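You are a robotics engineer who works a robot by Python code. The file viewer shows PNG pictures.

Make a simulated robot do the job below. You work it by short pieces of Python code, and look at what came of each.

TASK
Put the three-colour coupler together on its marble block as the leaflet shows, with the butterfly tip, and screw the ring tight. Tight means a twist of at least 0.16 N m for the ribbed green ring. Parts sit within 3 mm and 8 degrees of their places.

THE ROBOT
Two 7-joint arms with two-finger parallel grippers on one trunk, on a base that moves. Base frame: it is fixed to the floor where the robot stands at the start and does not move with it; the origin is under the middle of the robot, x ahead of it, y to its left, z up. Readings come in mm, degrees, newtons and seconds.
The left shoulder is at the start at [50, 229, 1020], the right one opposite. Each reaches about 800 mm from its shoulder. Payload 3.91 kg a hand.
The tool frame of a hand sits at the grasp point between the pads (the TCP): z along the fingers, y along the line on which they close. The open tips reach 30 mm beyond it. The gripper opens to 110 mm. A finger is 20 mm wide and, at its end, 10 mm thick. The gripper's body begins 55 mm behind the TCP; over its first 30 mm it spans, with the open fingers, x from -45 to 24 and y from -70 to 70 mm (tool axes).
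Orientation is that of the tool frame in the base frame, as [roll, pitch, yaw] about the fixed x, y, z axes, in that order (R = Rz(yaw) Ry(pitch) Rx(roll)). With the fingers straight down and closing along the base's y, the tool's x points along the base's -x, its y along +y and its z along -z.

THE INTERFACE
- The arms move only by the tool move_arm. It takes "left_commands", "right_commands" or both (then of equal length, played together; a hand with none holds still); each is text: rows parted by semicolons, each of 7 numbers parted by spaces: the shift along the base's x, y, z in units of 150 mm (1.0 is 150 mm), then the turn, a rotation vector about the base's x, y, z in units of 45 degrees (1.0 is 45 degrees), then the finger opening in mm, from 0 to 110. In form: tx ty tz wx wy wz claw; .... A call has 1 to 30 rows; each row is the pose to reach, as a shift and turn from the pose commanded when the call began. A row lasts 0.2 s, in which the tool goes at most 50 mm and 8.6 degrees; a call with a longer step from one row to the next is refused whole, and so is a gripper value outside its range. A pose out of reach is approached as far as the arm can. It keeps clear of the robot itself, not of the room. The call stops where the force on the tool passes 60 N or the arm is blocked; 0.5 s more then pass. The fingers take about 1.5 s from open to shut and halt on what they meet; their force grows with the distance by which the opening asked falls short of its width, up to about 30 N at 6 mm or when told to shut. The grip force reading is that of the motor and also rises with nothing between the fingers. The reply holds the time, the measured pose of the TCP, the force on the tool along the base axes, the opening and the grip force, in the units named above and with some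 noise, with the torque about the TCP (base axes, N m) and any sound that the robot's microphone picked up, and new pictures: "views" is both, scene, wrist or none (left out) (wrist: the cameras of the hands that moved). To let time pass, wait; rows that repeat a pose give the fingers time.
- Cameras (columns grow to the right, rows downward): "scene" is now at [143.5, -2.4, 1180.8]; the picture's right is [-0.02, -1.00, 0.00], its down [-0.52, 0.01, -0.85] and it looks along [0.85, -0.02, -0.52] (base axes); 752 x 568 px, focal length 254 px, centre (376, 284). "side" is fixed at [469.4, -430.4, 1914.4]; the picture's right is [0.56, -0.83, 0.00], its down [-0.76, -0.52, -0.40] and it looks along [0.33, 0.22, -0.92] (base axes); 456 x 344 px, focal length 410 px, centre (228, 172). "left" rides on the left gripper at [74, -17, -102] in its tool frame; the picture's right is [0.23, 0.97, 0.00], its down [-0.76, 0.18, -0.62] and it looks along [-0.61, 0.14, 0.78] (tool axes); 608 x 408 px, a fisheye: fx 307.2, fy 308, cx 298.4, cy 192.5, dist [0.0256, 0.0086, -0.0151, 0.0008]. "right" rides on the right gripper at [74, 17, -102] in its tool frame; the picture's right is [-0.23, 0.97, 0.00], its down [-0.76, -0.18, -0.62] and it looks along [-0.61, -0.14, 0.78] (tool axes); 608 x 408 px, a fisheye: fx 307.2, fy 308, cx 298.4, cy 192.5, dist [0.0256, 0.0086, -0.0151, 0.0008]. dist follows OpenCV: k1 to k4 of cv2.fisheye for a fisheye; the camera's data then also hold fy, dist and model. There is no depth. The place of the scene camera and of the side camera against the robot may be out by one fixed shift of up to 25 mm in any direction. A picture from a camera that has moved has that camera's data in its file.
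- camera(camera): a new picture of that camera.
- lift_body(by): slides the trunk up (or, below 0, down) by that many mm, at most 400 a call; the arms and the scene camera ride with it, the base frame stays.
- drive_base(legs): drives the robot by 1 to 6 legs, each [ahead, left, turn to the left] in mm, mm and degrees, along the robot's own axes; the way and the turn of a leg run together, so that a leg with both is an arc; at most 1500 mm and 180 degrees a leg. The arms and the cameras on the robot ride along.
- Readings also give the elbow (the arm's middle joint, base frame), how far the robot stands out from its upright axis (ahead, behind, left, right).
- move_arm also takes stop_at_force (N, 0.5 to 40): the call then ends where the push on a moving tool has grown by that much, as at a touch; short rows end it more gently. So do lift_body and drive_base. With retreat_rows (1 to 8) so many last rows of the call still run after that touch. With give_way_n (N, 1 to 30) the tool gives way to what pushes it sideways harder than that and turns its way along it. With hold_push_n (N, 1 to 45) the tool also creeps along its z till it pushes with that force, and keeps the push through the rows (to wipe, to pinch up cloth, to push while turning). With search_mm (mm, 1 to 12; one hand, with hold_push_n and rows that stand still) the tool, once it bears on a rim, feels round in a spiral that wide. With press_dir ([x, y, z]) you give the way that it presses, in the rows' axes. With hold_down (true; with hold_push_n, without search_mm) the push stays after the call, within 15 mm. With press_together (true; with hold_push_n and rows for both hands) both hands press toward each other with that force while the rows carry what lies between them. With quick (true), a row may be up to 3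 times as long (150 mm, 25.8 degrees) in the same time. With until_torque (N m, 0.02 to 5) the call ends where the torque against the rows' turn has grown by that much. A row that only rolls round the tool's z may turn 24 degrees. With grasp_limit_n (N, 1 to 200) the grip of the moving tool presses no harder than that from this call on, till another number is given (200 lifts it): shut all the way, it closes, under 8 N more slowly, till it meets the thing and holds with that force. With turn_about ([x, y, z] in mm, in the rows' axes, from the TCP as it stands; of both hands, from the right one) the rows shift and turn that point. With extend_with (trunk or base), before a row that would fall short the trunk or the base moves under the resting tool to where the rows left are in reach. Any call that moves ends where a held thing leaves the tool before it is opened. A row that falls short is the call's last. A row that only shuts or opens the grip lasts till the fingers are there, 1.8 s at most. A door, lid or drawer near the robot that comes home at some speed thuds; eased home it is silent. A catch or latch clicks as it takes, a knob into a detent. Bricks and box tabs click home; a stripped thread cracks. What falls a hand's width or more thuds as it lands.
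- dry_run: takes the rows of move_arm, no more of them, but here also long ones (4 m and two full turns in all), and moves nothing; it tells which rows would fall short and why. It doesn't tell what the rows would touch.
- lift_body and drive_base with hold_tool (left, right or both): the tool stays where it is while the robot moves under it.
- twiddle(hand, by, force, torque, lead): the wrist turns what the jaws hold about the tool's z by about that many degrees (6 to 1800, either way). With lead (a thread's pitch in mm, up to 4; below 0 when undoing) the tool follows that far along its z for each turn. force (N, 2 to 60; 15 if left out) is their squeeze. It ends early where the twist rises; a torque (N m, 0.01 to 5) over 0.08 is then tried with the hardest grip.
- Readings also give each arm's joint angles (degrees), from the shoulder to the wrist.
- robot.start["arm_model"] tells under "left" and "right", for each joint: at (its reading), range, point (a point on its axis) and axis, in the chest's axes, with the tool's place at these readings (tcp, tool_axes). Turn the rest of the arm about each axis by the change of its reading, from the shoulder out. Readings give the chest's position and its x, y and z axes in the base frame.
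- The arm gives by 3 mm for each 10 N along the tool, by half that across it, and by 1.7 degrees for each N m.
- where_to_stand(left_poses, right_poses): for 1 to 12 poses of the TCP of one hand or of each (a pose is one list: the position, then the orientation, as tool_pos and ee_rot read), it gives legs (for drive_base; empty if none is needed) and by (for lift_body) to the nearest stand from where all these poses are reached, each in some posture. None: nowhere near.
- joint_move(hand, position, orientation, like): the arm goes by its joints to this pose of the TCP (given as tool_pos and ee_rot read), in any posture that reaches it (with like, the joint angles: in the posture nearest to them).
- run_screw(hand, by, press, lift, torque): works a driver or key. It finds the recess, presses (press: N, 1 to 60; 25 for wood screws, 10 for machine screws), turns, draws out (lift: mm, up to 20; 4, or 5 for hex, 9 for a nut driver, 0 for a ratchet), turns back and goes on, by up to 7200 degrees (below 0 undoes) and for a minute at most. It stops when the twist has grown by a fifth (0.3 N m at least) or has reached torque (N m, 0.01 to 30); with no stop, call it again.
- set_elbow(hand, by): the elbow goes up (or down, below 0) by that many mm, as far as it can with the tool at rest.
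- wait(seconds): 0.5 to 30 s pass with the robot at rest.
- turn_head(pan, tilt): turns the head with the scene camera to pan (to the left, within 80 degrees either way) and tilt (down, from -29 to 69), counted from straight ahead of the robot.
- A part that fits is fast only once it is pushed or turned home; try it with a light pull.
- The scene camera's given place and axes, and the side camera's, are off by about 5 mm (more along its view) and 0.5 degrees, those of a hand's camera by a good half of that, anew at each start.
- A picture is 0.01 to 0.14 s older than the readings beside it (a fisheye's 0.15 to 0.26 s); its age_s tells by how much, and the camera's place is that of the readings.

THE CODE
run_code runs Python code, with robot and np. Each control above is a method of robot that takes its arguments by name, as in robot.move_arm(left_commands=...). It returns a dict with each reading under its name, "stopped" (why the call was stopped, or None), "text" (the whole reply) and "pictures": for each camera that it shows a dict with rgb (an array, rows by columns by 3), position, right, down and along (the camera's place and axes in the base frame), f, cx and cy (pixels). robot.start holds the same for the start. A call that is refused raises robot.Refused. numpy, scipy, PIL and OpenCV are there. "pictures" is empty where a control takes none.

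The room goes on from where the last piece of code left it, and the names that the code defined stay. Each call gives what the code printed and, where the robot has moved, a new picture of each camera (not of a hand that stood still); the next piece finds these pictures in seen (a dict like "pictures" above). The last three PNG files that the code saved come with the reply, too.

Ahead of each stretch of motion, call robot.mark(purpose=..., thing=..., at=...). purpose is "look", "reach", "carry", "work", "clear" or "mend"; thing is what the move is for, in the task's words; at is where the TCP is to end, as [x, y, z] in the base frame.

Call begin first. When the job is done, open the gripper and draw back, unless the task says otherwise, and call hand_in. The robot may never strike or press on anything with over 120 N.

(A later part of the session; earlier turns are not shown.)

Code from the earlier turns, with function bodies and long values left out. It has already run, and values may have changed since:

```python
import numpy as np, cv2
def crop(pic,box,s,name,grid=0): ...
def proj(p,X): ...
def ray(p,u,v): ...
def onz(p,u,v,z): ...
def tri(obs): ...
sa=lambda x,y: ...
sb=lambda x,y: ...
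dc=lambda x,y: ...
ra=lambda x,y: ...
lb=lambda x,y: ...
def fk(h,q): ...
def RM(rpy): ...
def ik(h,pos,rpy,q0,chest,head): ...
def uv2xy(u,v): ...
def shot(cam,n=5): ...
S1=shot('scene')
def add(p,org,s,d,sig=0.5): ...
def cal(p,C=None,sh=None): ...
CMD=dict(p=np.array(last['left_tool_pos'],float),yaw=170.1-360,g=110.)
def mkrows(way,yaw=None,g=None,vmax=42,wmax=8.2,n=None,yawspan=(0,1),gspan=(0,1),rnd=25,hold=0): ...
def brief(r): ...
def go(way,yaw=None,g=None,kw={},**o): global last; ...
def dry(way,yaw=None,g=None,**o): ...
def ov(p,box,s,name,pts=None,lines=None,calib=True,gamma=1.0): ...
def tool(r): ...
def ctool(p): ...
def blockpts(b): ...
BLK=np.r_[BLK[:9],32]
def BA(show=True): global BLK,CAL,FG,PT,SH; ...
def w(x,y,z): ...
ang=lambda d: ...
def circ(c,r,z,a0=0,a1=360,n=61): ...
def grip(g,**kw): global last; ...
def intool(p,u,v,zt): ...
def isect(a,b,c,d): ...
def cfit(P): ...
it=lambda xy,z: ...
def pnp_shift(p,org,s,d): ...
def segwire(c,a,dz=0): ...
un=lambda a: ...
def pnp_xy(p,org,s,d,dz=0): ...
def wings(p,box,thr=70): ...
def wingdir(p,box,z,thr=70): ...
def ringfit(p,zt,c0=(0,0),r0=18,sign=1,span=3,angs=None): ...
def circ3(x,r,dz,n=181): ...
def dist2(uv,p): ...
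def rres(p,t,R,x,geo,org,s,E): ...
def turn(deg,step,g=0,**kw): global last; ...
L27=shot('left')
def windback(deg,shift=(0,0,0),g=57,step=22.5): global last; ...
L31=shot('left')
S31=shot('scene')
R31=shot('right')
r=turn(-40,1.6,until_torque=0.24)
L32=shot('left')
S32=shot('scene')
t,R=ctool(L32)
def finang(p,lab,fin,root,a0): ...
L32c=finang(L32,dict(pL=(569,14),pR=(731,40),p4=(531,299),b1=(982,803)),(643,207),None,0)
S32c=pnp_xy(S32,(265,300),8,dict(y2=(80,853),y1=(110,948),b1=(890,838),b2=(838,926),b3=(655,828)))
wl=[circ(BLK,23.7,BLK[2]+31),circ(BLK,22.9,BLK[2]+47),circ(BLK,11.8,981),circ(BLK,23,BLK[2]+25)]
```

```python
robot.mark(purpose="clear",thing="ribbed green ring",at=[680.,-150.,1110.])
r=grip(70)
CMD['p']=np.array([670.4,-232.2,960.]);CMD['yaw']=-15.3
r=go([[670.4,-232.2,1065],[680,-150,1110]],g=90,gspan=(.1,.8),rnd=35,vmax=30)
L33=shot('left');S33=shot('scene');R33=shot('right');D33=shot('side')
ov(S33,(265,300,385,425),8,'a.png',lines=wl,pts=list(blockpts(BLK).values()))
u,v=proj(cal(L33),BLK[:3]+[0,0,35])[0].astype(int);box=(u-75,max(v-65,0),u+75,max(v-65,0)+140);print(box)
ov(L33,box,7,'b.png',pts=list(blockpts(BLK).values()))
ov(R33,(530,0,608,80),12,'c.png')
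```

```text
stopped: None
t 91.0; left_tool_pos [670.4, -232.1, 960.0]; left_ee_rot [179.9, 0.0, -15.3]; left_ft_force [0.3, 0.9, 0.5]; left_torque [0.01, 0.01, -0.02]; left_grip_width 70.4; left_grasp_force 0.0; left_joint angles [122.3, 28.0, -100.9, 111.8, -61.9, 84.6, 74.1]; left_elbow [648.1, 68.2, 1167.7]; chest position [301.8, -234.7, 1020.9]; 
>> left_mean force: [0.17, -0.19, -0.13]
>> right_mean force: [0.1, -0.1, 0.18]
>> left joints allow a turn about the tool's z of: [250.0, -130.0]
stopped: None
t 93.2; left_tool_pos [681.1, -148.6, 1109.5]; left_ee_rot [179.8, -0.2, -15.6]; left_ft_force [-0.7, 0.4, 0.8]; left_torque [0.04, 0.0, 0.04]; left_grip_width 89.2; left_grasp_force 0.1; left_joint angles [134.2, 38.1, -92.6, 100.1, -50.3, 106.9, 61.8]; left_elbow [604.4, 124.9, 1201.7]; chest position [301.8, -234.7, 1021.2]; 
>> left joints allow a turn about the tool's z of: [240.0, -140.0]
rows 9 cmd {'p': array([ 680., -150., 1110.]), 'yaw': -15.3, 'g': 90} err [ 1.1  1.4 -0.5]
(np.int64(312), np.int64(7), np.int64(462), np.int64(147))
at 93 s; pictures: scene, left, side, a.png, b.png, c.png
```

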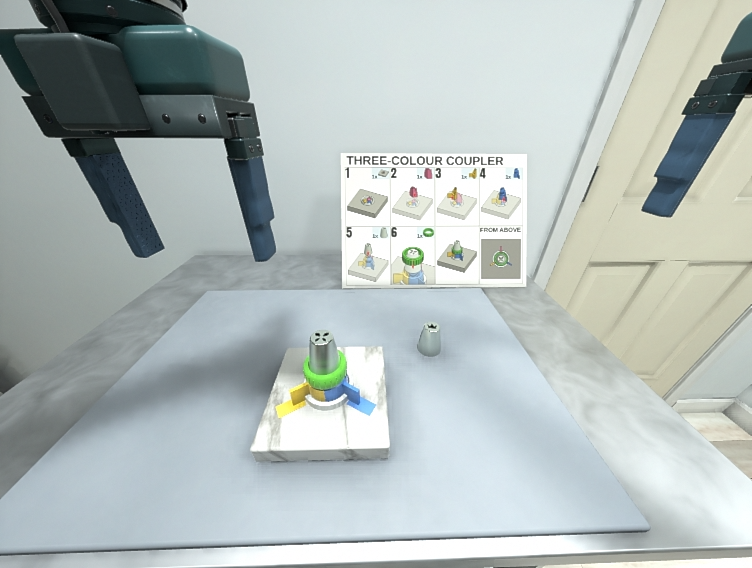

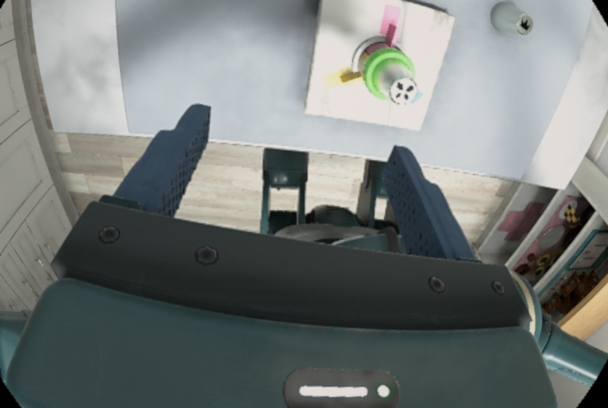

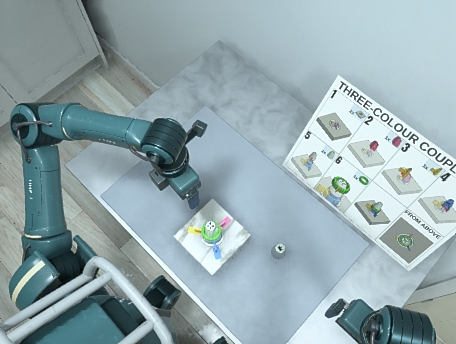

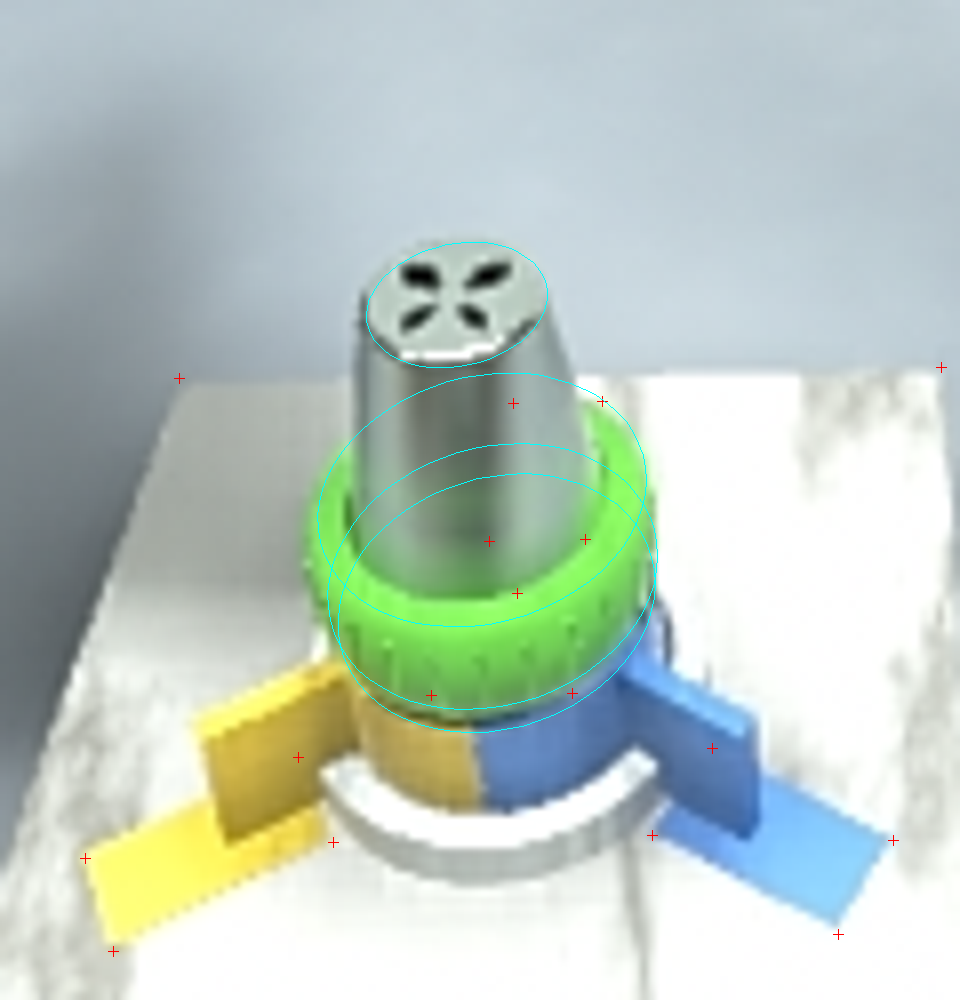

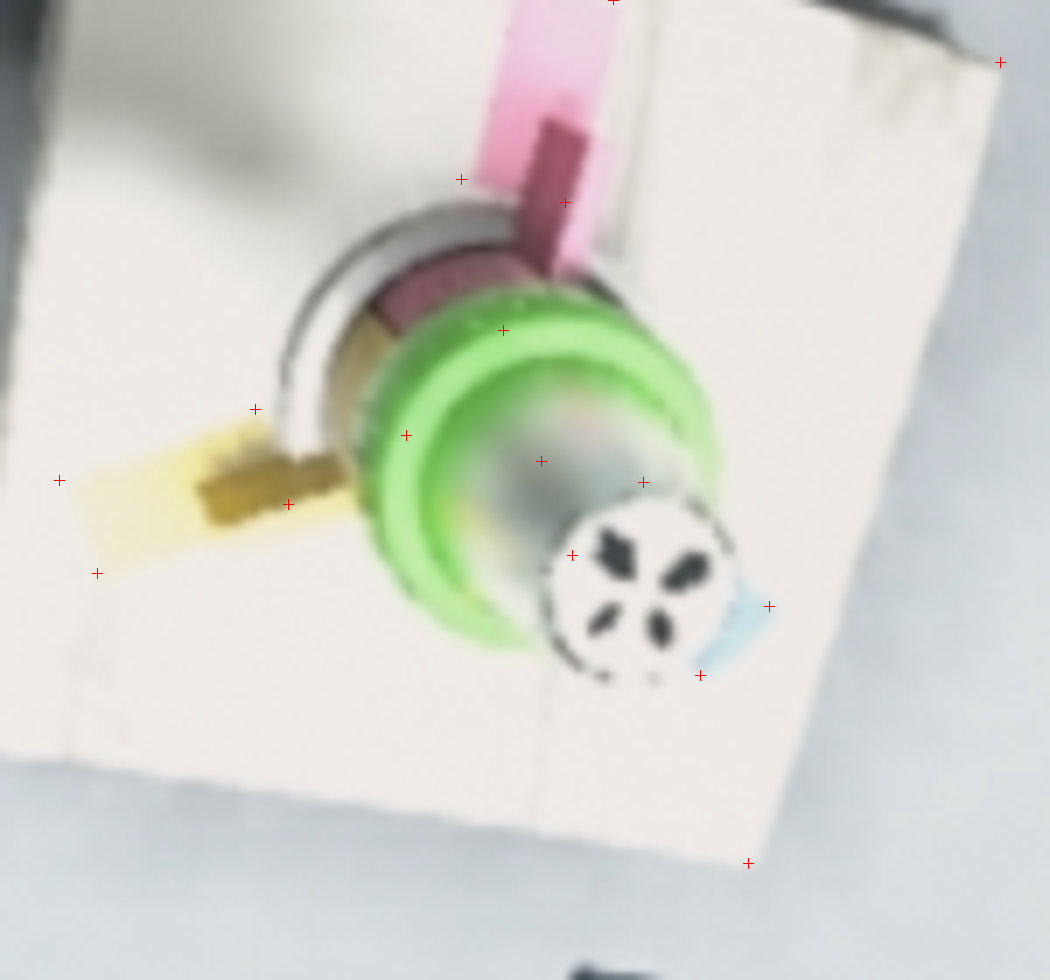

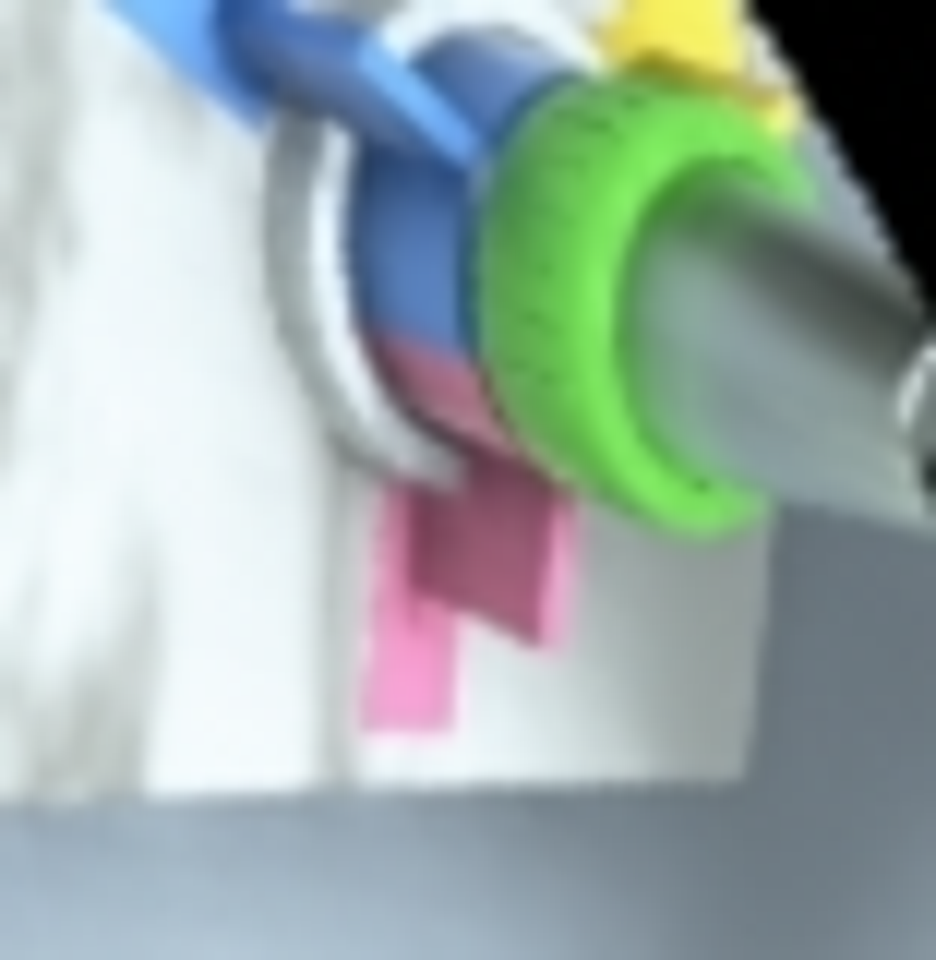

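Request:
hand_in()

```text
Handed in.
```

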